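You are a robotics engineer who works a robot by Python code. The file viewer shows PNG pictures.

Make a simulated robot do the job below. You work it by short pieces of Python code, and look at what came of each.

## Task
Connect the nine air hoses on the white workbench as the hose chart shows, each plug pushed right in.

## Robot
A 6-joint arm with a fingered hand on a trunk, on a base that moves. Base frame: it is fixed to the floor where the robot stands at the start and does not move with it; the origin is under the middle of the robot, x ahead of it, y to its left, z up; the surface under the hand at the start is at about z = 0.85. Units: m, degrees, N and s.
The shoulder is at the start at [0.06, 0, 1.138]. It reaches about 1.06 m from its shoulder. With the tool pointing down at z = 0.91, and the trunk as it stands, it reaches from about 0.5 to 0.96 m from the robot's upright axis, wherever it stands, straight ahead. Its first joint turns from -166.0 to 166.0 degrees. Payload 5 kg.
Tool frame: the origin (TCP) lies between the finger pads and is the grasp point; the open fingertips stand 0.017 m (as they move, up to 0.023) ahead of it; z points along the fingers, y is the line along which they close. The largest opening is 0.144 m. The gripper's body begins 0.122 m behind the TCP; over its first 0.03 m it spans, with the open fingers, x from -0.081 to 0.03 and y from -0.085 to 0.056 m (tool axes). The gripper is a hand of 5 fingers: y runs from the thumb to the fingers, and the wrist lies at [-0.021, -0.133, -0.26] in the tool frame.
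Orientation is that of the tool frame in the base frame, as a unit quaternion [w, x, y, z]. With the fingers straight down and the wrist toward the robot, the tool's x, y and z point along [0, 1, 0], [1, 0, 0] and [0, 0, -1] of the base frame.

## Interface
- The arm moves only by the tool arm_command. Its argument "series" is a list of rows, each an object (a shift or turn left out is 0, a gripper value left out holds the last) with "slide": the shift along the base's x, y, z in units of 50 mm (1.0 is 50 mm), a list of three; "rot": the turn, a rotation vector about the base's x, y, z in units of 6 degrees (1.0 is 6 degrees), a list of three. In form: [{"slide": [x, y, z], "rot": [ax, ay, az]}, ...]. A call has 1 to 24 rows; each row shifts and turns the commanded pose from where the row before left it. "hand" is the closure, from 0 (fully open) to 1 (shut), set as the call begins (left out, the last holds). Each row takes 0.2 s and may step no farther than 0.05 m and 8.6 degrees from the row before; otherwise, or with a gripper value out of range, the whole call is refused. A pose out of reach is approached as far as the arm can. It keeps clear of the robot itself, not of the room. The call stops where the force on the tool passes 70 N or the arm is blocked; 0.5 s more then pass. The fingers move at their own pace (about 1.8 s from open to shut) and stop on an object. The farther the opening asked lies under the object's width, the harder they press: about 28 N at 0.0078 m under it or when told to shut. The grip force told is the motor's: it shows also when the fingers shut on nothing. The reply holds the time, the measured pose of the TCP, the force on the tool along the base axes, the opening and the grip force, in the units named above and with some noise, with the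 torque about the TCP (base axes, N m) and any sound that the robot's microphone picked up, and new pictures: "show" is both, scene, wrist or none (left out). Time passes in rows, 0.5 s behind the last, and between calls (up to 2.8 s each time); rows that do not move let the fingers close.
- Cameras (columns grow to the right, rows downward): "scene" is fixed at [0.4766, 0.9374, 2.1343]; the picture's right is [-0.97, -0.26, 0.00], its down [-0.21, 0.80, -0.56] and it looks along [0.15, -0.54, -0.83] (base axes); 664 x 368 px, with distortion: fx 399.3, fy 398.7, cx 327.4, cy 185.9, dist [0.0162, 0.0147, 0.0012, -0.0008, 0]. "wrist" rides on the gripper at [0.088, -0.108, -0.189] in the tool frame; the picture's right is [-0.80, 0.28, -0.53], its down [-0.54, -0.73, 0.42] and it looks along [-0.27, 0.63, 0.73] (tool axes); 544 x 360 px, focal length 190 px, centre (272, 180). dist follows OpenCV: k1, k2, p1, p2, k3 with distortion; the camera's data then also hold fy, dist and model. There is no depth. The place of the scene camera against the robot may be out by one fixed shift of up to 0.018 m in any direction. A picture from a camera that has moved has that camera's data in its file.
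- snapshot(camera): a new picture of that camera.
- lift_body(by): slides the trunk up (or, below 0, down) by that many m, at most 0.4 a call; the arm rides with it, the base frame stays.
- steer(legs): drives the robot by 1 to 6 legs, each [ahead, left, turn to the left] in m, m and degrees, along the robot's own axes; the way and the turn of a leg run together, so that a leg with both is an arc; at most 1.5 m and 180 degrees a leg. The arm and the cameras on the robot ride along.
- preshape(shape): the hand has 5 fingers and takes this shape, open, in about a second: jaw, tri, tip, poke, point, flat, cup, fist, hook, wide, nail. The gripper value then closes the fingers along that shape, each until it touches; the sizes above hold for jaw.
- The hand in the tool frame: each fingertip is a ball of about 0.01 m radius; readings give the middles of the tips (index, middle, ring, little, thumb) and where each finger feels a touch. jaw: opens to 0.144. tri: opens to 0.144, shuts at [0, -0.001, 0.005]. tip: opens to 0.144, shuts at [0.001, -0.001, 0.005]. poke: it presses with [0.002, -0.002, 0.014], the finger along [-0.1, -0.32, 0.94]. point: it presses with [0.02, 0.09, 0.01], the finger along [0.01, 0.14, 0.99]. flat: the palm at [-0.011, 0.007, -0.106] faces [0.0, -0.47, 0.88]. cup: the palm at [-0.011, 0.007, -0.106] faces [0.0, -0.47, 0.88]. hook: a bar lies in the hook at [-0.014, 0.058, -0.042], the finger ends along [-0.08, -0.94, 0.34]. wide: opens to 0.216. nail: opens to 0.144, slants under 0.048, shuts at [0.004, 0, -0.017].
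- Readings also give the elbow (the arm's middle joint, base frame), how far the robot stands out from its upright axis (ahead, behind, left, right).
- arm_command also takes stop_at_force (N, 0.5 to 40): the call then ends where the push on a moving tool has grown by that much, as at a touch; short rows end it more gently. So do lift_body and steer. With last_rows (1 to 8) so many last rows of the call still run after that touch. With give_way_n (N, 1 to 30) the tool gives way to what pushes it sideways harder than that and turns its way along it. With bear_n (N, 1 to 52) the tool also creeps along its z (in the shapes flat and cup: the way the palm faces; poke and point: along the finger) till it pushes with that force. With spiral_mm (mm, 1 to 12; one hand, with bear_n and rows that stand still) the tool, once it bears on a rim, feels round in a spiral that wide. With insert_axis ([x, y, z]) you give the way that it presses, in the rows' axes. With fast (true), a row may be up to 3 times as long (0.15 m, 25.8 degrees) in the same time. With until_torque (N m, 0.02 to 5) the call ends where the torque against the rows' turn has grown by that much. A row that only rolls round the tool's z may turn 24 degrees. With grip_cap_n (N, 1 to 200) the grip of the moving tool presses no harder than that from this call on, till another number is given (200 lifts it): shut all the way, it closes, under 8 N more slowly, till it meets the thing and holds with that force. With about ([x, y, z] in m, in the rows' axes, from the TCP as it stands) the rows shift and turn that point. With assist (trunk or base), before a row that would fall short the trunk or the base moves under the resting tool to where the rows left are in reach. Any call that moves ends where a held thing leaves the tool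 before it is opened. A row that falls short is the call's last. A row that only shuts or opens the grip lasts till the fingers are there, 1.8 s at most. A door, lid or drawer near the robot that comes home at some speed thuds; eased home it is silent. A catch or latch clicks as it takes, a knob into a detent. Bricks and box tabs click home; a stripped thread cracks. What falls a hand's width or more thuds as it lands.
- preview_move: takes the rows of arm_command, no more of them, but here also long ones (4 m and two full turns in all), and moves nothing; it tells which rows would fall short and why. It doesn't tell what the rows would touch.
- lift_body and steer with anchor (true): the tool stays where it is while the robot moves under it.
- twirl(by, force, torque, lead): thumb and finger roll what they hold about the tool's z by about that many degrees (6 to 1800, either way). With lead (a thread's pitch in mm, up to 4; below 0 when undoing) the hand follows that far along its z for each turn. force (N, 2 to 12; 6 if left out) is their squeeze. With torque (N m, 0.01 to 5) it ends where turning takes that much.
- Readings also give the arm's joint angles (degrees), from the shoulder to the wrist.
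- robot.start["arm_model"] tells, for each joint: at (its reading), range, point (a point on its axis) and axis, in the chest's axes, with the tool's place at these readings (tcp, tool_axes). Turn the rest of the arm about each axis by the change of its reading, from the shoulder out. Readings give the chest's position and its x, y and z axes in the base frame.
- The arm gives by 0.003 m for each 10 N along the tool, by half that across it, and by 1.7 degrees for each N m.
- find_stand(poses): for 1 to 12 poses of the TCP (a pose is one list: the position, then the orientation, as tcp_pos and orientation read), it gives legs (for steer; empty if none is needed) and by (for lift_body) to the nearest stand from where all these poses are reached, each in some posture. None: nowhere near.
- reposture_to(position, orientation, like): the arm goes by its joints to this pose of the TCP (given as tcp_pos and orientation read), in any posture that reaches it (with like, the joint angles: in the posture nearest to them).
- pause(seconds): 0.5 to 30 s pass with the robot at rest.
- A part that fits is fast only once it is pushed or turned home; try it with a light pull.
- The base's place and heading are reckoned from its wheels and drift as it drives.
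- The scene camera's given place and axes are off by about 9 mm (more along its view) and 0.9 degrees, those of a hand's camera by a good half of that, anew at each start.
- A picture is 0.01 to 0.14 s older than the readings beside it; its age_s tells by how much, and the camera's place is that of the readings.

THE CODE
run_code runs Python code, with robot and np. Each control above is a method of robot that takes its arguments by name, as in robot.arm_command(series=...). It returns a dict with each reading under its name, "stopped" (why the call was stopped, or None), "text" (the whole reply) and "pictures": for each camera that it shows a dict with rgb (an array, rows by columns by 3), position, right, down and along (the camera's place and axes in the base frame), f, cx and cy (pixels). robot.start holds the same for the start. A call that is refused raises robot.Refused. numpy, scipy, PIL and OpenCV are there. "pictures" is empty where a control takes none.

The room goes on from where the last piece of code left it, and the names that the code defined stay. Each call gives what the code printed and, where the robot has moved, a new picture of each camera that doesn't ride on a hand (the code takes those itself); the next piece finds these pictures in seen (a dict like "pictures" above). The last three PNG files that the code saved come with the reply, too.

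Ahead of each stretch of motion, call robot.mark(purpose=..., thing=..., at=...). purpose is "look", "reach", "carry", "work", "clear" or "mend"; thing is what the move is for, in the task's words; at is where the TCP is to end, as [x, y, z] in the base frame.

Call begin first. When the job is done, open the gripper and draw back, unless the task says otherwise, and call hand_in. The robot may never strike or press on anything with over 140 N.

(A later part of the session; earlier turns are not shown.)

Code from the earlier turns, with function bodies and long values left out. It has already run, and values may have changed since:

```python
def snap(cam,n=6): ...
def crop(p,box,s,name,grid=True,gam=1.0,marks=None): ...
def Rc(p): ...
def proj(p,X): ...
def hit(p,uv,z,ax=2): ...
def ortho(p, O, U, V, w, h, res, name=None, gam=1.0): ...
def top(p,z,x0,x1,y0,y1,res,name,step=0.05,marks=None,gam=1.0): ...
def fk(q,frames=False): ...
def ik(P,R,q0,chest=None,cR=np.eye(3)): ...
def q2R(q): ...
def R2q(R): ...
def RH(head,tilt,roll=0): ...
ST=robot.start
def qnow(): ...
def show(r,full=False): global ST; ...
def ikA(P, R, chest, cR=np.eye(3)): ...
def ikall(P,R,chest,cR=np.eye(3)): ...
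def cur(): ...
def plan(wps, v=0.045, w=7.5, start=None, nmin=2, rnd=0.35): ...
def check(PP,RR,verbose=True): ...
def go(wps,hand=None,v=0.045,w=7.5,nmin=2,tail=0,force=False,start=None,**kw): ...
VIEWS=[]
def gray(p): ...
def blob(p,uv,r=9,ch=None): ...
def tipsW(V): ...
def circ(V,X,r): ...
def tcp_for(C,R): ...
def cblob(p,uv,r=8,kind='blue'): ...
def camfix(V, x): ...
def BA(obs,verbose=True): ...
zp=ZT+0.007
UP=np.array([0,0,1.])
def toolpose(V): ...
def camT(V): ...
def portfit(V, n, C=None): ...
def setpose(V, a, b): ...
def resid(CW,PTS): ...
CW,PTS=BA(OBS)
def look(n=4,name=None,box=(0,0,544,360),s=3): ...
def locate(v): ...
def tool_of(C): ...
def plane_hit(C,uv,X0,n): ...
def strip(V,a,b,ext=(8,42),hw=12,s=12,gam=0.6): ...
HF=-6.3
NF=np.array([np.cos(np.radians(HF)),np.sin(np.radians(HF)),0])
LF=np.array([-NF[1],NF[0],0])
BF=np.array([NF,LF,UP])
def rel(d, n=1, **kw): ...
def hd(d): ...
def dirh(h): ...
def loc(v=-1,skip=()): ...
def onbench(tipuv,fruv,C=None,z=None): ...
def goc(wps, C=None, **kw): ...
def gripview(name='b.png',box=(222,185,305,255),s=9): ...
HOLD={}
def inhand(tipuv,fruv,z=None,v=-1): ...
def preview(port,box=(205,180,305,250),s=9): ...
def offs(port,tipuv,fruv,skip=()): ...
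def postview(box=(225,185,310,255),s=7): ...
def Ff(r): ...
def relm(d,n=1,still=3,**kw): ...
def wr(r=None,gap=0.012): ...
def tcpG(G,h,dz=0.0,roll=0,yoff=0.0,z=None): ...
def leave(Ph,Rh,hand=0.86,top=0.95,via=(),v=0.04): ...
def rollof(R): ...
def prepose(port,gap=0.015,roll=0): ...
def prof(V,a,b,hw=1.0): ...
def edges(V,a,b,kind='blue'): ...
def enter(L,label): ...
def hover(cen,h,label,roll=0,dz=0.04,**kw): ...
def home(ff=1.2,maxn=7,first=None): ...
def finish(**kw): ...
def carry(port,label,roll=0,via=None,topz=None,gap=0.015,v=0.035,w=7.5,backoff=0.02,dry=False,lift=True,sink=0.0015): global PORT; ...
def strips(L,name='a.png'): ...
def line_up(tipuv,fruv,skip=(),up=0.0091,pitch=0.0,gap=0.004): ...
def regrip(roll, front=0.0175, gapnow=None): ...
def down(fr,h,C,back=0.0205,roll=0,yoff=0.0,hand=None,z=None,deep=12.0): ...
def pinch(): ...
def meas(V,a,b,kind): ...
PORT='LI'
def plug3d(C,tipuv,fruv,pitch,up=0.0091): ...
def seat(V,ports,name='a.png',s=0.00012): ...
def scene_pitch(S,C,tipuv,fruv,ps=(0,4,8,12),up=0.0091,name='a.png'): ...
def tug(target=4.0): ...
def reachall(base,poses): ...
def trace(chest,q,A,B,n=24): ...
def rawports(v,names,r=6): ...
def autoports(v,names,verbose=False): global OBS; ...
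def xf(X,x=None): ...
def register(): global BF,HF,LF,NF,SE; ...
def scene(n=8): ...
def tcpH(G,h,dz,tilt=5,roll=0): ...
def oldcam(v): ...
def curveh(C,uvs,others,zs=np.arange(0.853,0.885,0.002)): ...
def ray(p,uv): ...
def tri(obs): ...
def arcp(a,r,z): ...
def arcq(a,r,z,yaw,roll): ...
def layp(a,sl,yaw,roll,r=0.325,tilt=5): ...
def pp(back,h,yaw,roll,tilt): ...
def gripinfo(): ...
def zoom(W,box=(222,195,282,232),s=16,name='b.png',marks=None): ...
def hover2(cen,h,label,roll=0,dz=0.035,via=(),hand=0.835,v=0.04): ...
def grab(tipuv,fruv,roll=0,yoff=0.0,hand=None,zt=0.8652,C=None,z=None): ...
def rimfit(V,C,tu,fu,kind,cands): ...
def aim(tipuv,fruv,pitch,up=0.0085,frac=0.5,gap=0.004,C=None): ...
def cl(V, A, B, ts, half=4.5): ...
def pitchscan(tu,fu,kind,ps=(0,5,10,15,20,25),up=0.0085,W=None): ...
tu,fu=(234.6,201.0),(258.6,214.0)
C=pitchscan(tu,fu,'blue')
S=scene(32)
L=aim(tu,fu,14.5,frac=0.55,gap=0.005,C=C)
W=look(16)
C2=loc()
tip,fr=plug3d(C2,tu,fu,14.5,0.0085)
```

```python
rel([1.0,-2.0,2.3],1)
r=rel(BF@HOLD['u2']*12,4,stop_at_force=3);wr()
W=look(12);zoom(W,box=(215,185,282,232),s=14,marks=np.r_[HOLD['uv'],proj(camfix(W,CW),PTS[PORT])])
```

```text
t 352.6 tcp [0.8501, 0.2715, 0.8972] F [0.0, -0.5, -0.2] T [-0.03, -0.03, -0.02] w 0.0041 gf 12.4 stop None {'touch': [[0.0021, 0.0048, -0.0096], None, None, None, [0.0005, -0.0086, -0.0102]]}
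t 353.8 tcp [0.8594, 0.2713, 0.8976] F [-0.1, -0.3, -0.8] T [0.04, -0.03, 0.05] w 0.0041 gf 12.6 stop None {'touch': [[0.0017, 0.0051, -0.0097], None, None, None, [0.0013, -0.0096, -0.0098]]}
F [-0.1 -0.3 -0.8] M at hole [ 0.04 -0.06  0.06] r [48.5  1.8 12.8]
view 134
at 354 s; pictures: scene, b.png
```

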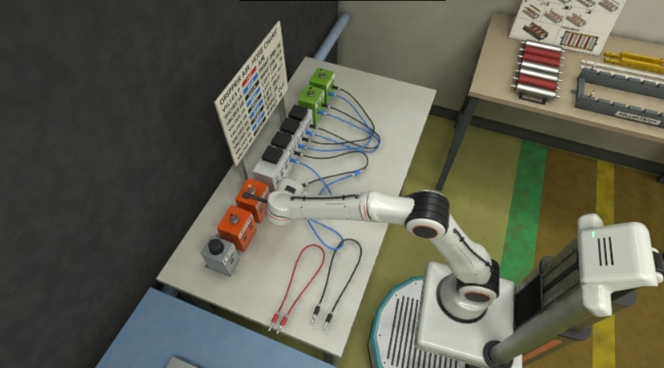

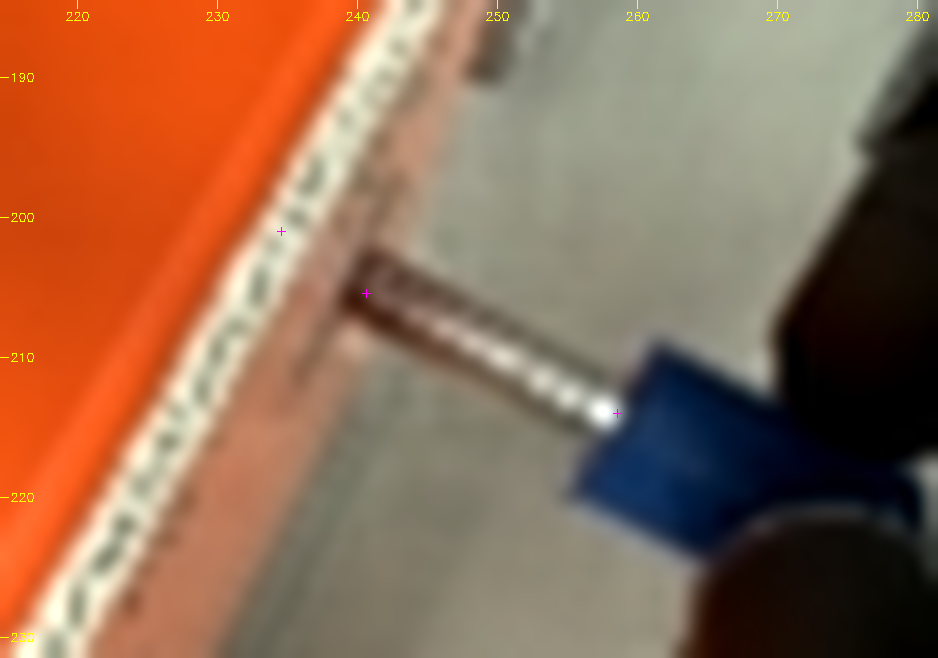

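```python
def straighten(roll,ahead=0.036,tilt=23,head=0.5):
    P,R=cur();a=np.radians(11-roll);Rn=RH(HF+head,tilt,roll)
    Pn=PTS[PORT]-BF.T@np.array([ahead,0.0094*np.sin(a),0.0094*np.cos(a)])
    go([(Pn,Rn)],v=0.003,w=3);return wr()
straighten(0);gripinfo()
print(finish());gripinfo()
```

```text
ik ok True rows 4 end [ -2.  27.  88. -67.  69. 111.] maxstep 3.6
t 355.1 tcp [0.8639, 0.2711, 0.901] F [-1.5, -0.5, -0.8] T [-0.03, 0.03, -0.03] w 0.0037 gf 23.9 stop None {'touch': [[0.0018, 0.0042, -0.0087], None, None, None, [0.0011, -0.0092, -0.0094]]}
F [-1.4 -0.7 -0.8] M at hole [-0.04  0.   -0.  ] r [44.   1.5  9.4]
grip: d 27.6 tipz [0.9166 0.917 ] gf 23.9
F [-1.4 -0.7 -0.8] M at hole [-0.04  0.   -0.  ] r [44.   1.5  9.4]
t 356.2 tcp [0.8686, 0.2698, 0.9022] F [-3.3, 0.5, -0.6] T [0.01, 0.0, 0.05] w 0.0044 gf 22.9 stop None {'touch': [[-0.001, 0.0048, -0.007], None, None, None, [-0.0027, -0.0086, -0.0069]]}
   step 5.0 0.0 0.1 adv 4.8
F [-3.3  0.1 -0.6] M at hole [0.01 0.   0.04] r [39.2  2.3  8.2]
t 357.3 tcp [0.8751, 0.2685, 0.9006] F [-2.2, 2.1, 0.1] T [-0.05, 0.06, 0.02] w 0.0037 gf 25.9 stop None {'touch': [[-0.0009, 0.005, -0.0073], None, None, None, [-0.0018, -0.0078, -0.0081]]}
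   step 5.0 -0.5 0.1 adv 6.6
F [-2.4  1.9  0.1] M at hole [-0.04  0.08 -0.05] r [32.6  2.9  9.8]
t 358.5 tcp [0.8783, 0.2688, 0.9007] F [-9.7, -1.4, -1.2] T [0.03, -0.17, -0.07] w 0.0037 gf 27.6 stop None {'touch': [[0.0032, 0.0072, -0.0068], None, None, None, [0.0005, -0.0081, -0.0079]]}
   step 9.0 1.8 1.1 adv 3.1
F [-9.5 -2.4 -1.2] M at hole [ 0.03 -0.11 -0.02] r [29.4  2.2  9.7]
t 359.4 tcp [0.8862, 0.2663, 0.9019] F [-11.0, -1.4, -0.2] T [0.02, -0.07, -0.06] w 0.0039 gf 27.7 stop None {'touch': [[0.0038, 0.0055, -0.0071], None, None, None, [-0.0003, -0.0081, -0.0082]]}
   step 6.9 0.3 -1.5 adv 8.1
F [-10.8  -2.6  -0.2] M at hole [ 0.01  0.02 -0.05] r [21.3  3.9  8.5]
t 360.5 tcp [0.8913, 0.2662, 0.9019] F [-14.6, -0.9, -0.4] T [0.03, -0.1, -0.08] w 0.004 gf 27.4 stop None {'touch': [[0.0044, 0.0062, -0.0068], None, None, None, [0.0005, -0.0076, -0.0082]], 'heard': 'snap'}
   step 6.2 0.6 0.3 adv 5.1
F [-14.4  -2.5  -0.4] M at hole [ 0.02  0.02 -0.09] r [16.2  3.4  8.5]
t 361.2 tcp [0.8904, 0.2668, 0.9011] F [4.1, -2.7, -0.4] T [-0.01, 0.02, -0.1] w 0.003 gf 27.9 stop None {'touch': [[0.0063, 0.0059, -0.0063], None, None, None, [0.0006, -0.0077, -0.0079]]}
pull [ 4.4 -2.2 -0.4]
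view 135
True
grip: d 28.0 tipz [0.9169 0.9179] gf 27.9
at 361 s; pictures: scene, b.png
```

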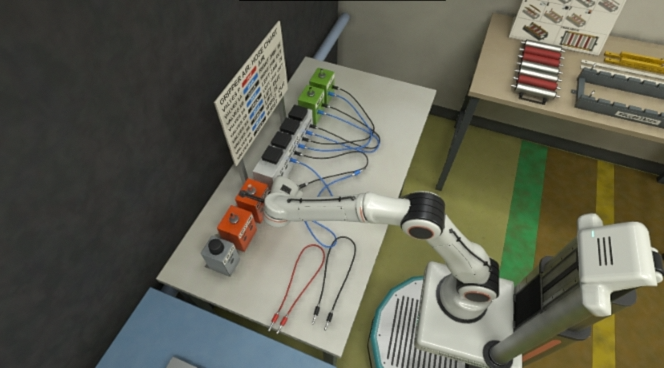

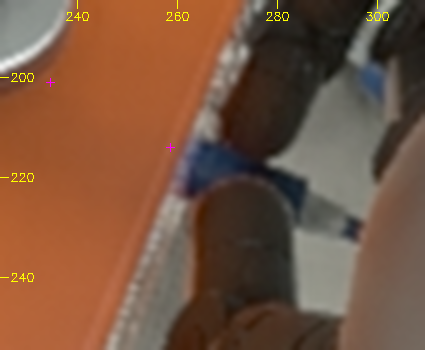

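```python
V=VIEWS[116];Cv=camfix(V,CW);Pv,Rv=tool_of(Cv)
crop(V,(245,110,410,310),6,'b.png',gam=0.55)
for nm,uv,xt in [('tip',(281.5,202.5),0.005),('dip',(289,187),0.006),('pip',(306,166),0.007),('mcp',(335,138),0.008),('th tip',(272,236),0.0035),('th ip',(274,262),0.0035)]:
    X=plane_hit(Cv,uv,Pv+Rv@np.array([xt,0,0]),Rv[:,0]);print(nm,np.round(Rv.T@(X-Pv)*1000,1))
print(V['st']['fingertips'])
S=scene(16);top(S,zp,0.42,0.95,-0.1,0.70,0.0007,'a.png')
```

```text
tip [  5.   19.3 -18.7]
dip [  6.   38.2 -27. ]
pip [  7.   55.3 -53.8]
mcp [  8.   66.8 -95.9]
th tip [  3.5 -22.5 -18.6]
th ip [  3.5 -51.2 -37.4]
[[0.0038, 0.0226, -0.0156], [-0.0126, -0.0048, -0.0674], [-0.035, -0.0092, -0.0786], [-0.0511, -0.0116, -0.0881], [0.0039, -0.0229, -0.0188]]
at 361 s; pictures: b.png, a.png
```

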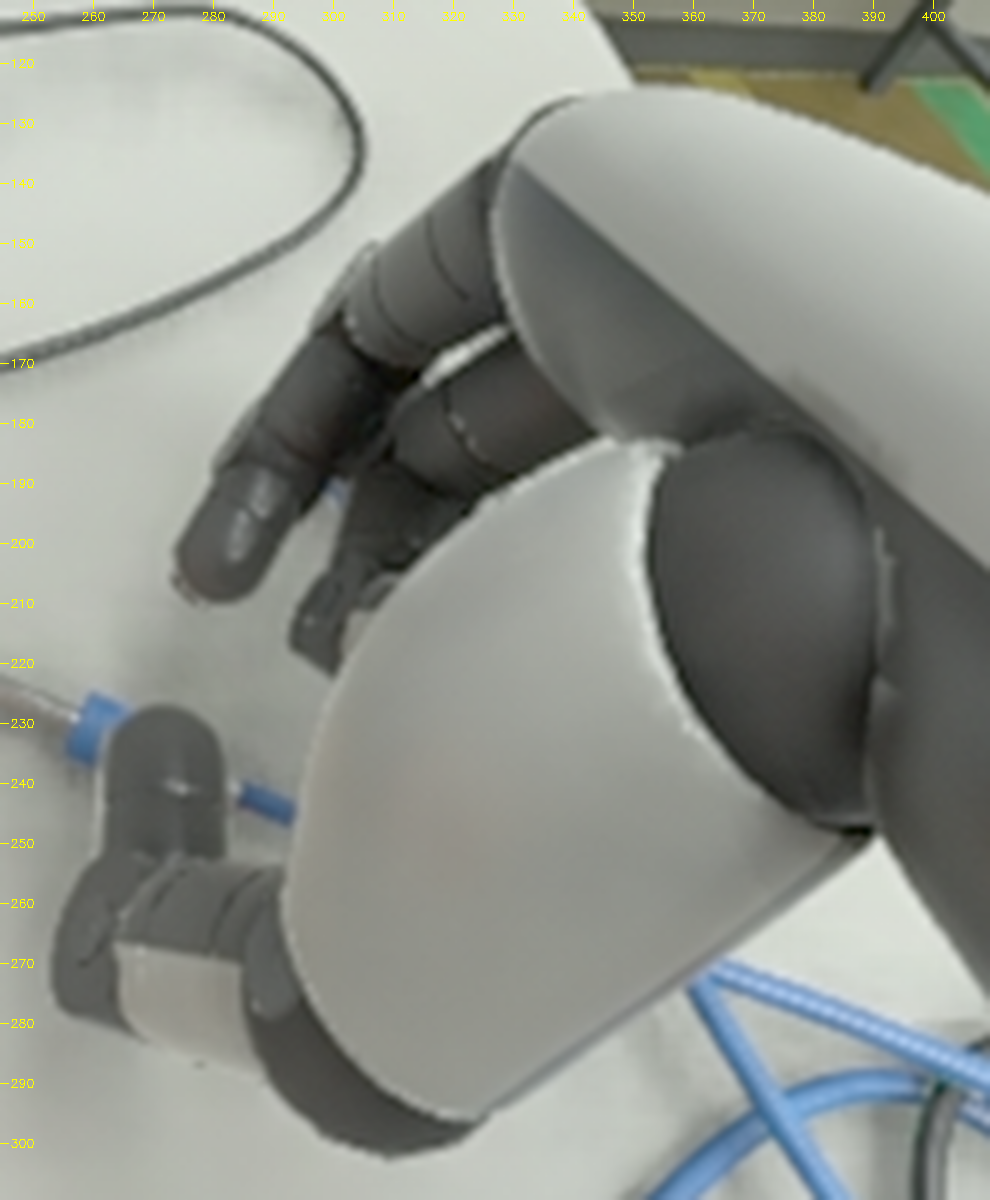

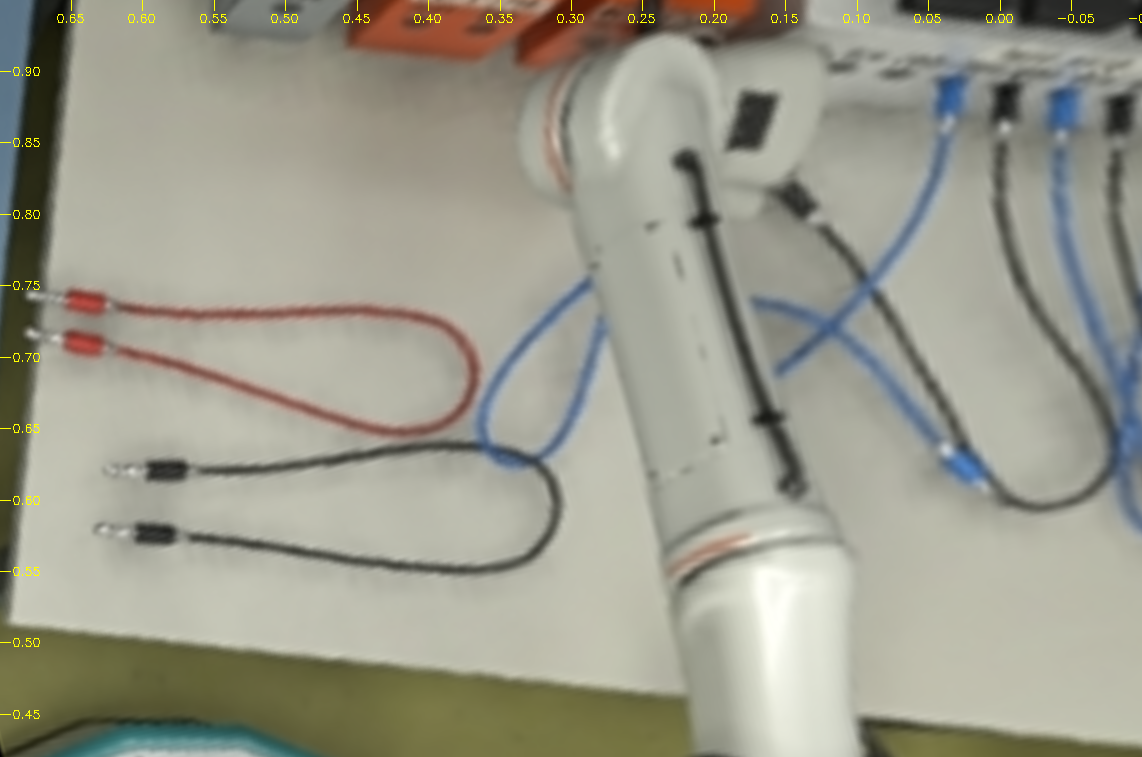

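```python
FING={'index':[(5,21,-17),(6,39,-26),(7,56,-53),(8,67,-95)],'mid':[(-12,-5,-68),(-14,18,-55),(-16,45,-55),(-16,65,-95)],'ring':[(-35,-9,-79),(-37,14,-62),(-39,42,-60),(-39,62,-97)],'little':[(-51,-12,-88),(-55,8,-74),(-59,32,-72),(-60,56,-102)],'thumb':[(3.5,-22,-18),(3.5,-51,-37),(3,-60,-70),(0,-50,-110)]}
def dens(Pn,n=12):
    Pn=np.array(Pn,float);return np.vstack([np.linspace(Pn[i],Pn[i+1],n) for i in range(len(Pn)-1)])
def clear(P,R,obs):
    out={}
    for k,f in FING.items():
        F=P+dens(f)/1000@R.T
        out[k]=[int(round(1000*(np.linalg.norm(F[:,None]-dens(o)[None],axis=2).min()-0.0105-r))) for o,r in obs]
    return out
def scurve(S,pts,zs): return [hit(S,proj(S,[[p[0],p[1],zp]])[0],z) for p,z in zip(pts,zs)]
h2A=scurve(S,[(0.86,0.037),(0.82,0.046),(0.78,0.068),(0.745,0.095),(0.72,0.122),(0.69,0.155)],[0.91,0.908,0.902,0.895,0.888,0.882]);print(np.round(h2A,3))
b2A=[PTS['2A'],PTS['2A']-0.03*NF]
G=np.array([0.811,0.143,0])-0.0075*dirh(41)
for hh,ro in((41,0),(41,-6),(30,0),(30,-6),(20,0)):
    P_,R_=tcpG(G,hh,0.002,ro);o=ikall(P_,R_,np.array(ST['chest position']));print(hh,ro,clear(P_,R_,[(h2A,0.003),(b2A,0.007)]),np.round(o.get('A',0)))
```

```text
[[0.844 0.074 0.91 ]
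 [0.807 0.081 0.908]
 [0.77  0.098 0.902]
 [0.737 0.119 0.895]
 [0.714 0.141 0.888]
 [0.686 0.169 0.882]]
41 0 {'index': [-8, 0], 'mid': [-5, 21], 'ring': [-10, 42], 'little': [8, 66], 'thumb': [36, 89]} [ 28.  21. 107.  28.  13.  -2.]
41 -6 {'index': [-2, 6], 'mid': [-10, 24], 'ring': [-11, 43], 'little': [7, 67], 'thumb': [34, 91]} [ 27.  19. 111.  76.   4. -48.]
30 0 {'index': [-11, 9], 'mid': [-3, 33], 'ring': [-12, 56], 'little': [3, 80], 'thumb': [46, 89]} [ 24.  19. 109. -31.  11.  67.]
30 -6 {'index': [-7, 12], 'mid': [-8, 35], 'ring': [-12, 56], 'little': [1, 81], 'thumb': [45, 91]} [ 23.  18. 112. -87.   9. 123.]
20 0 {'index': [-10, 19], 'mid': [-2, 44], 'ring': [-10, 67], 'little': [-2, 91], 'thumb': [55, 89]} [ 20.  19. 109. -59.  20. 100.]
at 361 s; pictures: none, as the robot has not moved
```

```python
LP=[('H8 left',tcpG(G,41,0.002,-2)),('H8 hov',tcpG(G,41,0.04,-2)),('r',tcpG([0.627,0.028,0],-138,0.002,0)),('r hov',tcpG([0.627,0.028,0],-138,0.04,0)),('r mid',(np.array([0.70,0.10,0.98]),RH(-90,25,0))),('r mid2',(np.array([0.76,0.25,0.98]),RH(-45,25,5))),('H9b',tcpG([0.577,0.585,0],87,0.002,0)),('H9b-9',tcpG([0.577,0.585,0],87,0.002,-9)),('H9a',tcpG([0.622,0.578,0],90,0.002,0)),('R2',tcpG([0.737,0.633,0],83,0.002,10)),('R1',tcpG([0.708,0.633,0],78,0.002,0)),('LJO',(PTS['LJO']-0.015*NF,RH(HF,25,0))),('LJI+15',(PTS['LJI']-0.015*NF,RH(HF,25,15))),('1B',(PTS['1B']-0.015*NF,RH(HF,25,-24))),('AIR',(PTS['AIR']-0.015*NF,RH(HF,25,0)))]
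ch0=np.array(ST['chest position']);print(ch0)
for nm,(P_,R_) in LP:
    print('%8s'%nm,[np.round(ikall(P_,R_,np.array([ch0[0],ch0[1],z])).get('A',np.zeros(1))).astype(int).tolist() for z in (ch0[2],0.89)])
```

```text
[0.1133 0.3937 0.9761]
 H8 left [[28, 20, 108, 35, 9, -7], [28, 14, 104, 10, 21, 11]]
  H8 hov [[28, 17, 107, 20, 14, 5], [28, 12, 101, 6, 27, 13]]
       r [[0], [0]]
   r hov [[0], [0]]
   r mid [[14, 43, 53, -97, 154, 104], [0]]
  r mid2 [[-3, 22, 83, -71, 106, 120], [-3, 21, 73, -78, 119, 106]]
     H9b [[-15, -14, 148, 61, 10, -36], [-15, -24, 141, 15, 24, 3]]
   H9b-9 [[-18, -16, 153, 153, 11, -130], [-18, -28, 147, 20, 11, 4]]
     H9a [[-11, -6, 140, 69, 16, -52], [-11, -15, 134, 29, 26, -16]]
      R2 [[-15, 14, 113, 17, 23, 8], [-15, 8, 107, 6, 36, 13]]
      R1 [[-21, 6, 126, -31, 5, 69], [-21, -1, 121, -13, 20, 43]]
     LJO [[-17, 37, 73, -71, 85, 112], [-17, 34, 65, -73, 95, 101]]
  LJI+15 [[-7, 30, 80, -52, 70, 110], [-7, 27, 71, -53, 81, 99]]
      1B [[6, 33, 90, -98, 70, 121], [6, 28, 85, -94, 73, 109]]
     AIR [[-23, 44, 61, -73, 95, 110], [-23, 43, 51, -77, 106, 97]]
at 361 s; pictures: none, as the robot has not moved
```

```python
Ph,Rh=tcpG(G,41,0.05,-2)
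robot.mark(purpose='reach',thing='black plug for LEFT JAW OUT',at=[float(x) for x in Ph-[0,0,0.048]])
leave(Ph+[0,0,0.083],Rh,hand=0.84,via=[(np.array([0.835,0.22,0.975]),RH(10,25,0))])
r=show(robot.lift_body(by=-0.083));print(r['chest position'],r['joint angles'],r['text'][:200] if r['stopped'] else '')
W=look(8);crop(W,(150,130,380,330),4,'b.png',gam=0.7)
S=scene(16);top(S,zp,0.42,0.95,-0.1,0.70,0.0007,'a.png')
```

```text
ik ok True rows 9 end [ 28.  11. 100.   5.  28.  13.] maxstep 23.3
t 365.6 tcp [0.809, 0.1399, 0.9795] F [-0.7, -0.5, 0.7] T [0.03, 0.01, 0.02] w 0.0231 gf 0.1 stop None {}
t 367.2 tcp [0.8089, 0.1387, 0.8979] F [0.7, -0.2, 1.3] T [0.01, -0.02, 0.01] w 0.0231 gf 0.1 stop None {}
[0.1127, 0.3943, 0.8939] [27.6, 11.1, 0.0, 100.1, 4.3, 27.9, 14.1] 
view 136
at 367 s; pictures: scene, b.png, a.png
```

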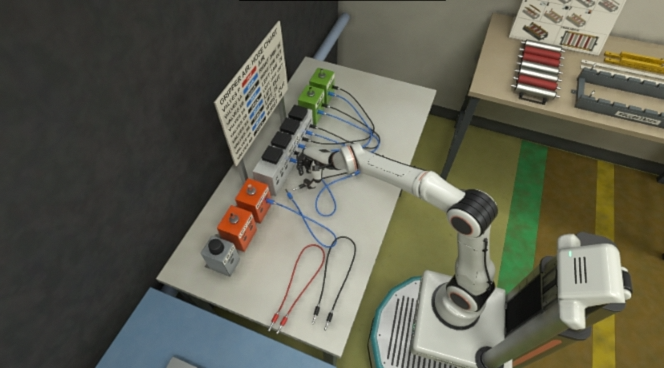

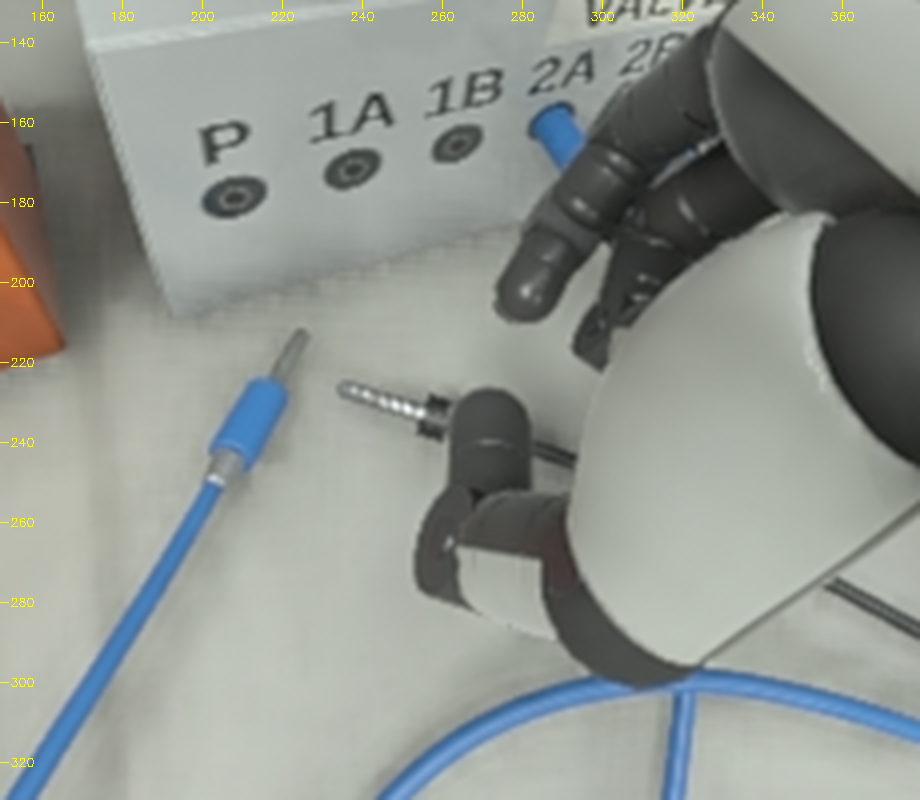

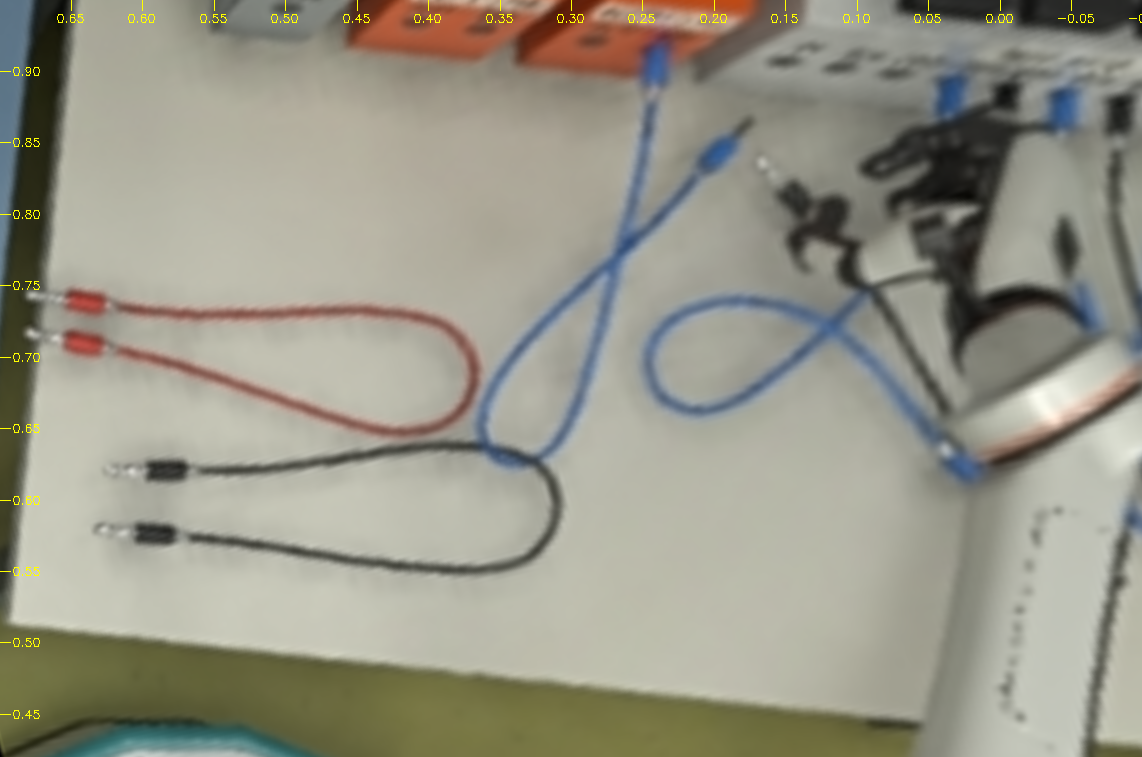

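```python
crop(W,(222,205,292,255),13,'b.png',gam=0.7);C=loc()
```

```text
loc [-0.75  0.32 -1.35  0.05  0.12 -0.04] n 4 rms 0.89
at 367 s; pictures: b.png
```

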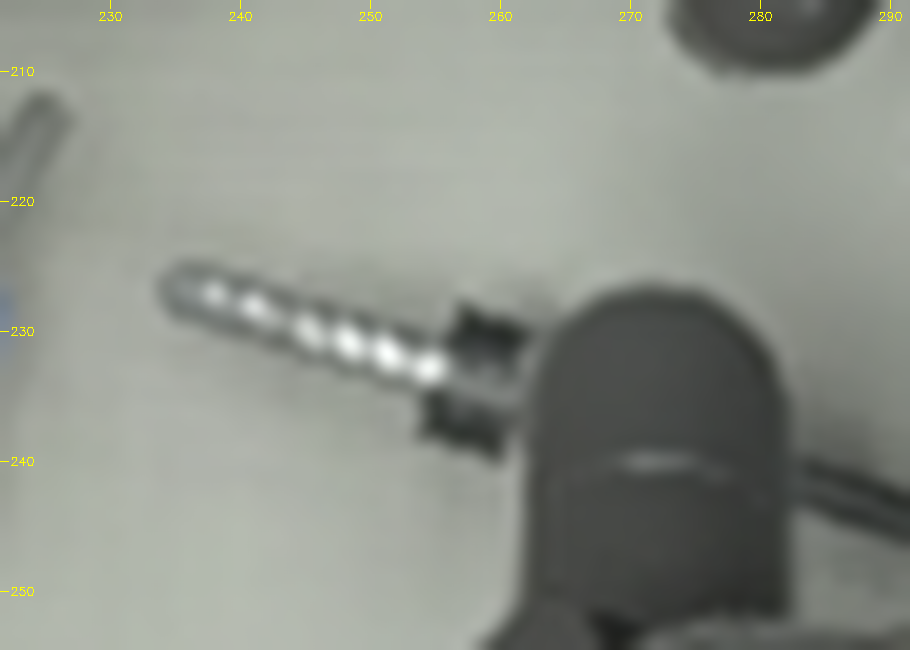

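```python
W=grab((233.8,226.1),(255.3,232.8),roll=-3,C=C)
```

```text
tip [0.8421 0.1717 0.859 ] front [0.8203 0.1509 0.859 ] len 30.2 heading 43.6
ik ok True rows 3 end [ 29.  14. 103.  17.  22.   2.] maxstep 6.6
t 368.3 tcp [0.8119, 0.1359, 0.8669] F [-0.8, 0.5, 11.4] T [-0.72, -0.24, 0.0] w 0.0231 gf 0.0 stop None {}
err [-1.7741  1.7686 -6.036 ]
t 369.4 tcp [0.8126, 0.1367, 0.8636] F [-2.7, 0.4, 4.0] T [-0.33, -0.12, -0.14] w 0.0226 gf 0.1 stop stopped in row 3: the force on the tool changed by as much as was asked; the commanded pose now lies on the row's line, as far along as the tool got {}
tips z [0.8814 0.8787]
stopped high
at 369 s; pictures: scene
```

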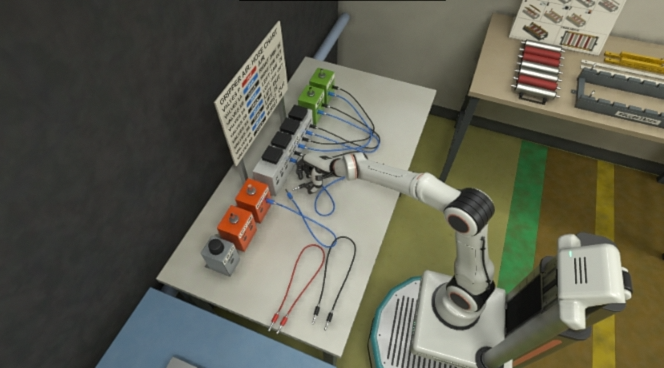

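```python
fr,h=onbench((233.8,226.1),(255.3,232.8),C)
G=fr-0.0195*dirh(h);lf=np.array([-dirh(h)[1],dirh(h)[0],0])
P1,R1=tcpG(G+0.0035*lf,h,0.016,-12)
print(clear(*tcpG(G+0.0035*lf,h,0.002,-12),[(h2A,0.003),(b2A,0.007)]),clear(*cur(),[(h2A,0.003),(b2A,0.007)]))
robot.mark(purpose='mend',thing='black plug for LEFT JAW OUT, clear of the 2A plug',at=[float(x) for x in P1-[0,0,0.014]])
go([(P1,R1)],v=0.01,w=3,hand=0.852)
W=look(8);crop(W,(195,140,345,280),6,'b.png',gam=0.7)
```

```text
tip [0.8421 0.1717 0.859 ] front [0.8203 0.1509 0.859 ] len 30.2 heading 43.6
{'index': [6, 13], 'mid': [-10, 27], 'ring': [-12, 44], 'little': [7, 67], 'thumb': [30, 94]} {'index': [4, 5], 'mid': [-10, 19], 'ring': [-7, 37], 'little': [11, 61], 'thumb': [38, 83]}
ik ok True rows 4 end [ 27.  10. 111.  39.   8. -15.] maxstep 8.4
t 370.5 tcp [0.8109, 0.1393, 0.8628] F [0.2, -0.2, 2.4] T [-0.19, -0.07, -0.01] w 0.0215 gf 0.1 stop None {}
view 137
at 371 s; pictures: scene, b.png
```

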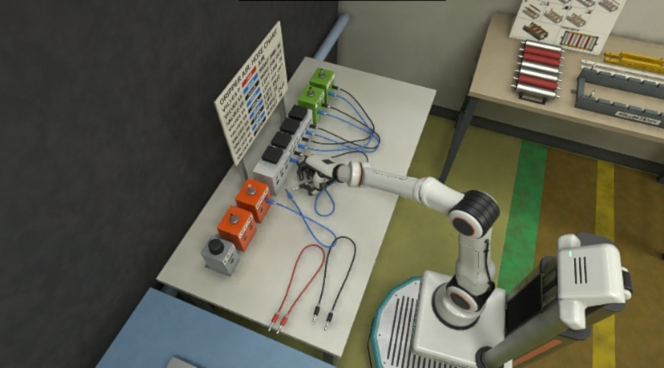

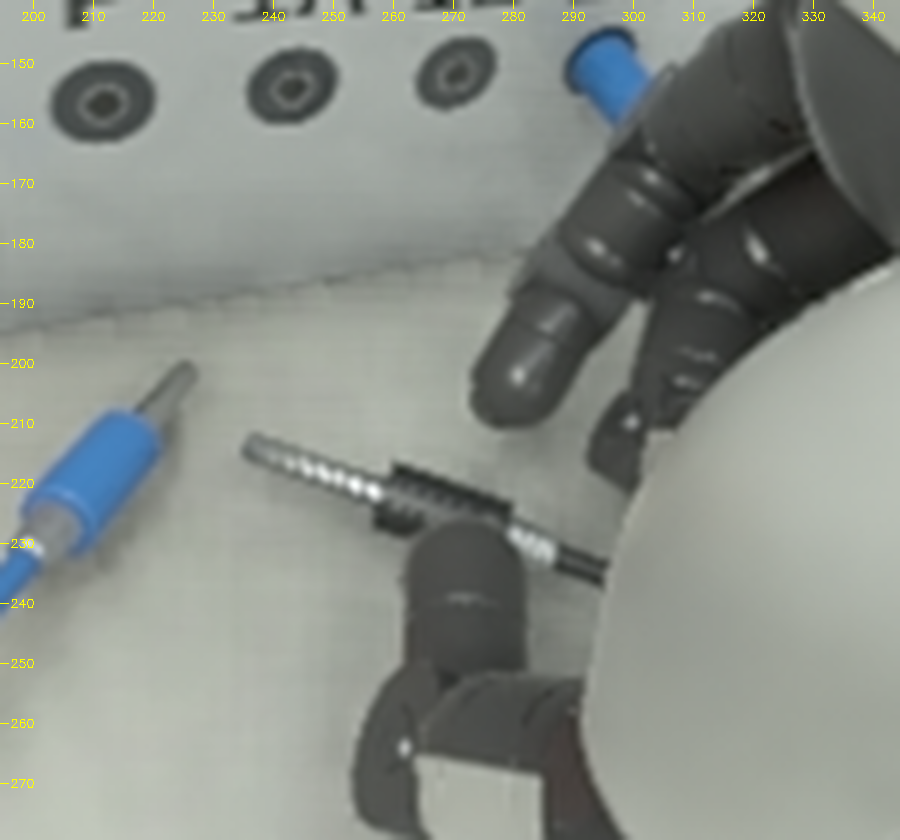

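```python
C=loc();fr,h=onbench((235.0,213.4),(258.2,222.0),C);G=fr-0.0205*dirh(h)
P,R=tool_of(C);ft=P+np.array(ST['fingertips'])[[0,4]]@R.T;print('tips lateral',(ft-G)@lf,'along',(ft-G)@dirh(h),'z',ft[:,2])
P2,R2=tcpG(G+0.002*lf,h,0.0025,-12);d=BF@(P2-P)*1000;print(d)
r=rel(d,4,stop_at_force=5);gripinfo()
```

```text
loc [ 0.31 -0.03 -1.29  0.03  0.04 -0.07] n 4 rms 0.78
tip [0.842  0.1717 0.859 ] front [0.82   0.1515 0.859 ] len 29.8 heading 42.6
tips lateral [-0.0189  0.0229] along [ 0.0025 -0.0006] z [0.8829 0.8774]
[  0.0103  -1.269  -12.8516]
t 371.7 tcp [0.8109, 0.1397, 0.8521] F [-0.4, 0.6, 4.4] T [-0.32, -0.03, -0.01] w 0.0216 gf 0.0 stop None {}
grip: d 42.3 tipz [0.8714 0.8656] gf 0.0
at 372 s; pictures: scene
```

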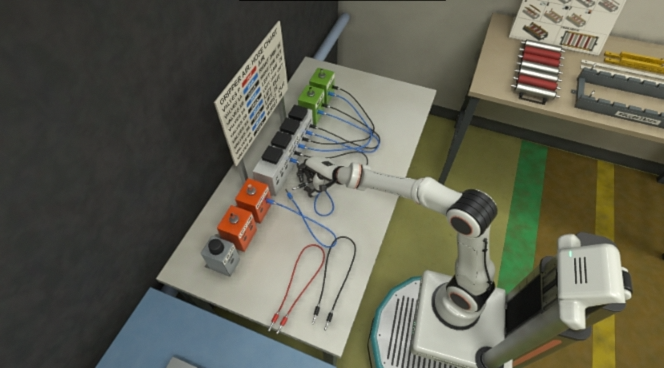

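```python
r=rel([0,0,-3.6],1);gripinfo();pinch();gripinfo();W=gripview()
```

```text
t 372.3 tcp [0.8093, 0.1388, 0.8495] F [-0.7, 0.8, 7.1] T [-0.18, 0.09, -0.02] w 0.0209 gf 0.0 stop None {'touch': [None, None, None, None, [-0.0052, -0.0538, -0.0154]]}
grip: d 42.1 tipz [0.8687 0.8624] gf 0.0
t 374.4 tcp [0.8093, 0.1379, 0.8477] F [0.6, 0.5, 4.2] T [-0.1, 0.08, 0.01] w 0.0097 gf 10.8 stop None {'mean force': [-0.35, 1.21, 5.92], 'touch': [[0.0026, 0.0105, -0.0112], None, None, None, [0.002, -0.0027, -0.0096]]}
[0.0042, 0.0173, -0.0166] [0.004, -0.0116, -0.018]
grip: d 28.9 tipz [0.8676 0.8631] gf 10.8
view 138
at 375 s; pictures: scene, b.png
```

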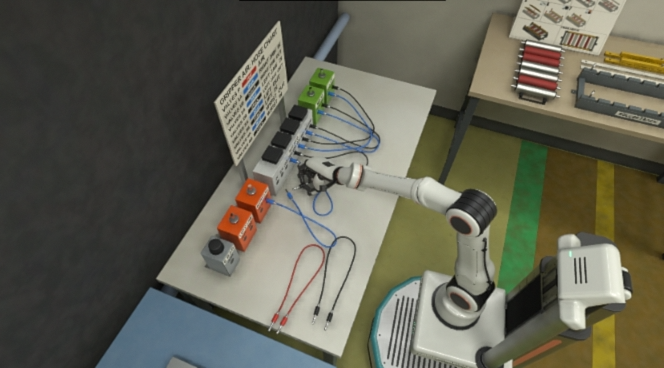

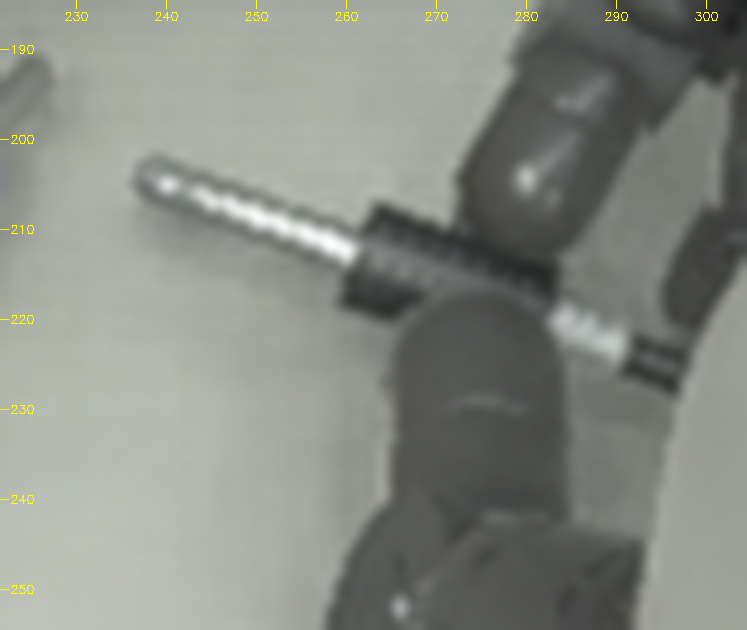

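```python
inhand((236.6,203.6),(261.1,212.9))
via=[([0.803,0.20,0.93],RH(45,25,-3)),([0.80,0.29,0.945],RH(42,25,0)),([0.805,0.385,0.935],RH(18,25,0))]
if carry('LJO','',roll=0,via=via,v=0.03,w=6,dry=True,backoff=0.014):
    W=carry('LJO','black plug to LEFT JAW OUT',roll=0,via=via,v=0.03,w=6,sink=0.001,backoff=0.014);gripinfo()
    W=look(16);zoom(W)
    S=scene(16);top(S,zp,0.42,0.95,-0.1,0.70,0.0007,'a.png')
```

```text
loc [-0.37 -0.13 -0.94  0.03  0.08 -0.08] n 4 rms 0.69
tipT [0.0455 0.0033 0.0096] frT [ 0.0181  0.0023 -0.0035] len 30.4 head 41.9
ik ok True rows 17 end [-18.  26.  79. -72.  89. 108.] maxstep 17.9
ik ok True rows 17 end [-18.  26.  79. -72.  89. 108.] maxstep 17.9
t 379.4 tcp [0.8588, 0.4378, 0.8998] F [-1.2, -0.6, 0.5] T [-0.02, 0.0, 0.04] w 0.0069 gf 12.4 stop None {'touch': [[0.001, 0.0085, -0.0114], None, None, None, [0.002, -0.0052, -0.0107]]}
[0.004, 0.016, -0.0157] [0.0035, -0.0125, -0.0176]
view 139
grip: d 28.6 tipz [0.9157 0.9172] gf 12.4
view 140
at 379 s; pictures: scene, b.png, a.png
```

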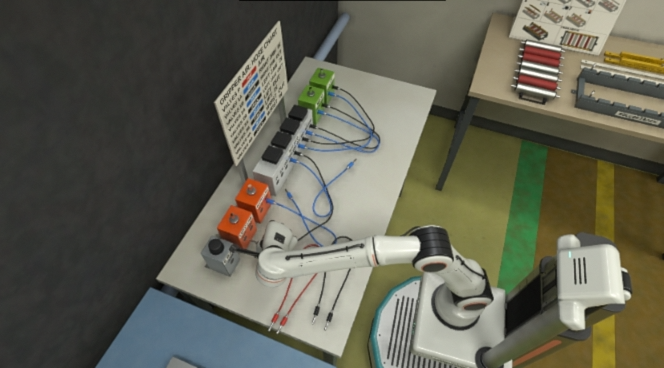

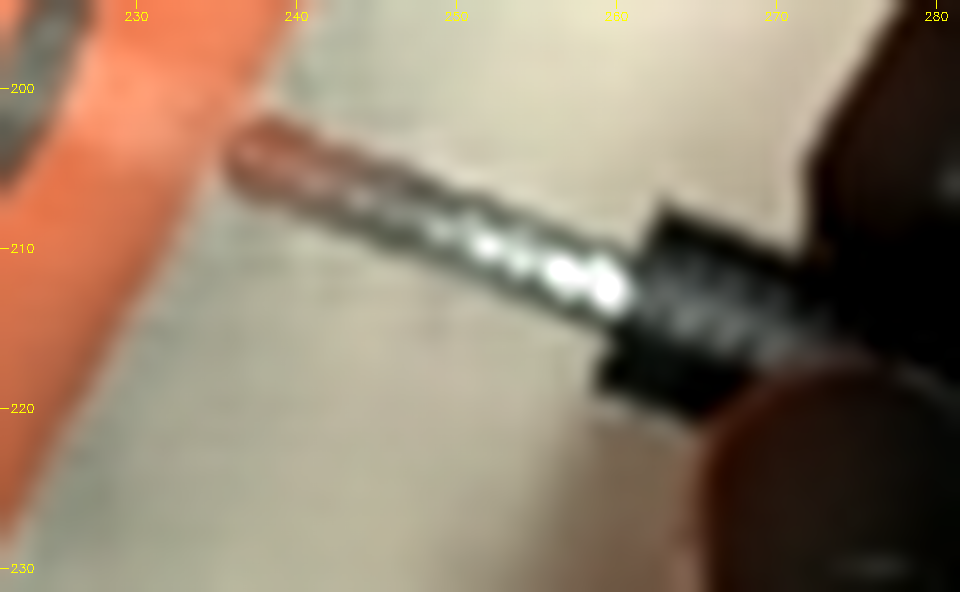

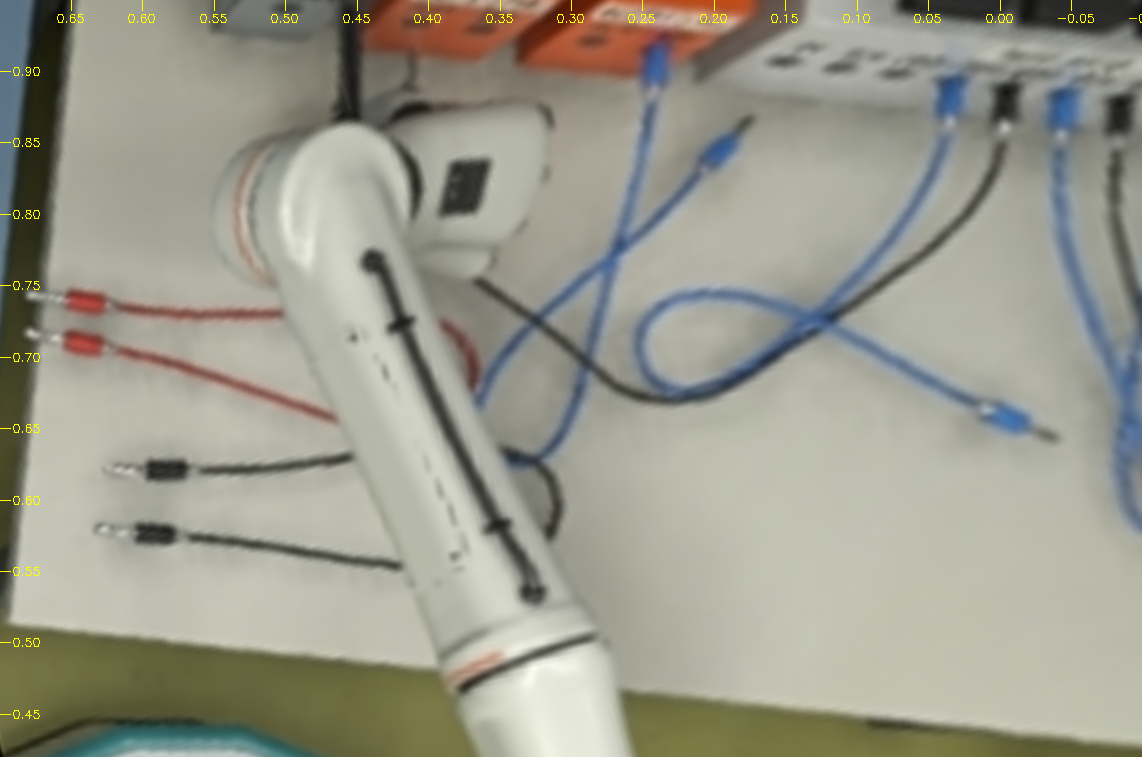

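```python
tu,fu=(235.5,203.6),(260.9,213.0)
L=line_up(tu,fu,pitch=0,up=0.0109,gap=0.005)
robot.mark(purpose='work',thing='black plug into LEFT JAW OUT',at=[float(x) for x in L[0]+0.035*NF])
goc([(L[0],L[1])],L[2])
def aimcheck(tu,fu,pitch,up):
    W=look(12);C2=loc();tip,fr=plug3d(C2,tu,fu,pitch,up);tip=fr+0.03*(tip-fr)/np.linalg.norm(tip-fr);e=BF@(tip-PTS[PORT])*1000;print('tip-port',np.round(e,1))
    zoom(W,box=(215,185,282,232),s=14,marks=np.r_[HOLD['uv'],proj(C2,PTS[PORT])]);return e
e=aimcheck(tu,fu,0,0.0109)
```

```text
loc [ 1.84  0.45  1.25  0.02 -0.14  0.03] n 3 rms 1.27
pitch 0 tip-port [-15.7  -1.5  -1.4] turn [-0.   0.2 -1. ] len 31.3 frT [ 0.0183  0.0021 -0.0035]
ik ok True rows 2 end [-18.  28.  76. -71.  90. 107.] maxstep 2.0
t 380.6 tcp [0.8681, 0.4393, 0.9015] F [-0.1, 0.8, 0.1] T [-0.02, -0.02, 0.02] w 0.0069 gf 12.5 stop None {'touch': [[0.0014, 0.0089, -0.0108], None, None, None, [0.0025, -0.0044, -0.0106]]}
view 141
loc [ 1.61  0.3   1.35  0.01 -0.11  0.04] n 4 rms 1.13
tip-port [-6.3 -0.1  0.8]
at 381 s; pictures: scene, b.png
```

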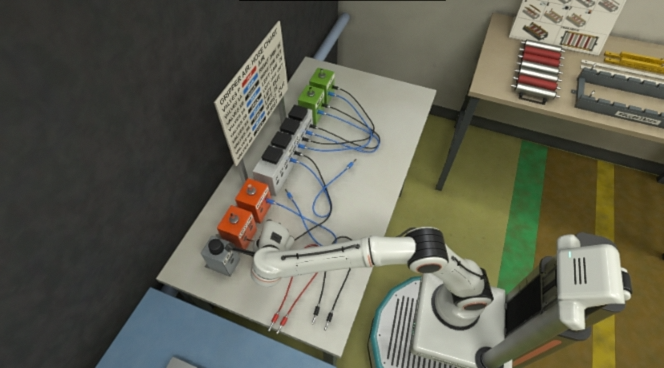

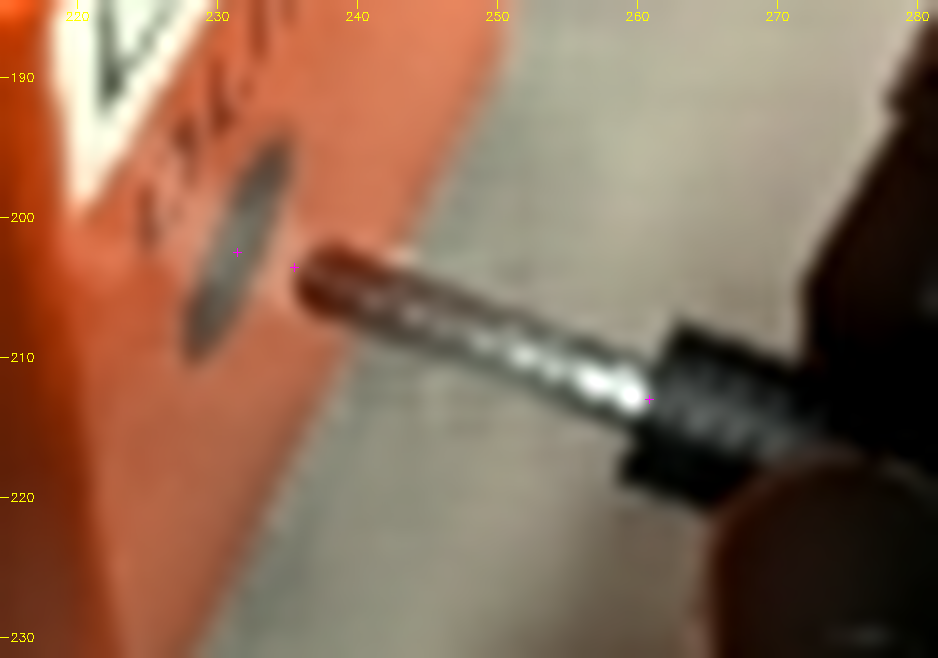

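```python
r=rel([14,0,-0.5],4,stop_at_force=3.5);wr();W=postview(s=6)
```

```text
t 381.9 tcp [0.8749, 0.4388, 0.9008] F [-0.3, 0.5, -0.1] T [0.0, -0.01, 0.04] w 0.0073 gf 18.7 stop stopped in row 4: the force on the tool changed by as much as was asked; the commanded pose now lies on the row's line, as far along as the tool got {'touch': [[0.0012, 0.0109, -0.0113], None, None, None, [0.0017, -0.0033, -0.0102]]}
F [-0.4  0.5 -0.1] M at hole [ 0.01 -0.01  0.02] r [50.9 -3.   9.6]
view 142
at 382 s; pictures: scene, b.png
```

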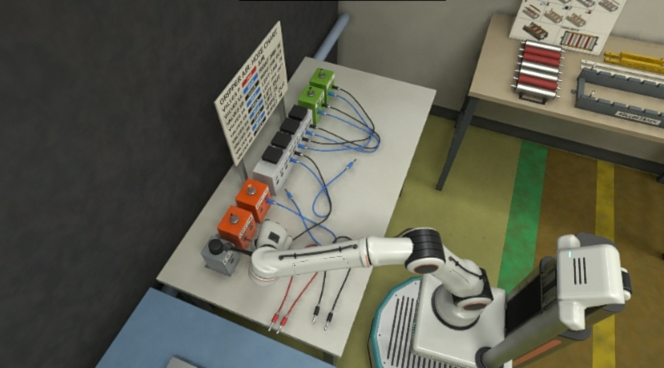

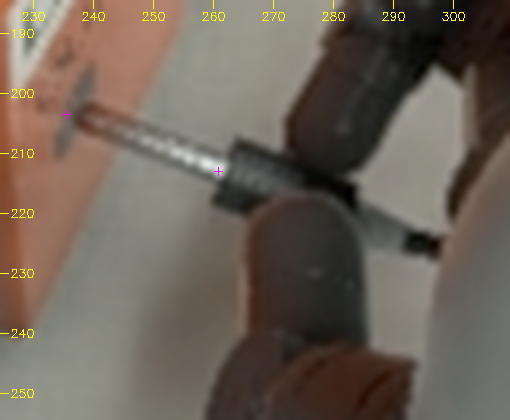

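```python
W2=look(32);W1=VIEWS[141]
print(cl(W1,tu,fu,(5,8,11,20,23)));print(cl(W2,tu,fu,(5,8,11,20,23)))
print(np.round(meas(W1,tu,fu,'black'),2),np.round(meas(W2,tu,fu,'black'),2))
C=loc(skip=('LJO',));pc=proj(C,PTS['LJO'])[0];print('port px',pc,'per mm left/up/ahead',[np.round(proj(C,PTS['LJO']+0.001*v)[0]-pc,2) for v in(LF,UP,NF)])
zoom(W2,box=(226,190,254,216),s=34,marks=[pc,tu])
```

```text
view 143
[[-2.5, 2.6], [-2.7, 2.8], [-2.7, 2.7], [-2.7, 2.8], [-2.6, 3.0]]
[[-3.5, 1.9], [-3.5, 1.9], [-3.4, 2.0], [-3.4, 2.1], [-3.3, 2.2]]
[ 0.3  26.85 59.   34.23] [ 1.2  27.6  60.1  18.65]
loc [ 1.45  0.66  1.12  0.04 -0.09  0.04] n 2 rms 1.24
port px [237.074  203.5688] per mm left/up/ahead [array([-0.37,  0.69]), array([ 0.  , -0.45]), array([-0.8 , -0.29])]
at 382 s; pictures: b.png
```

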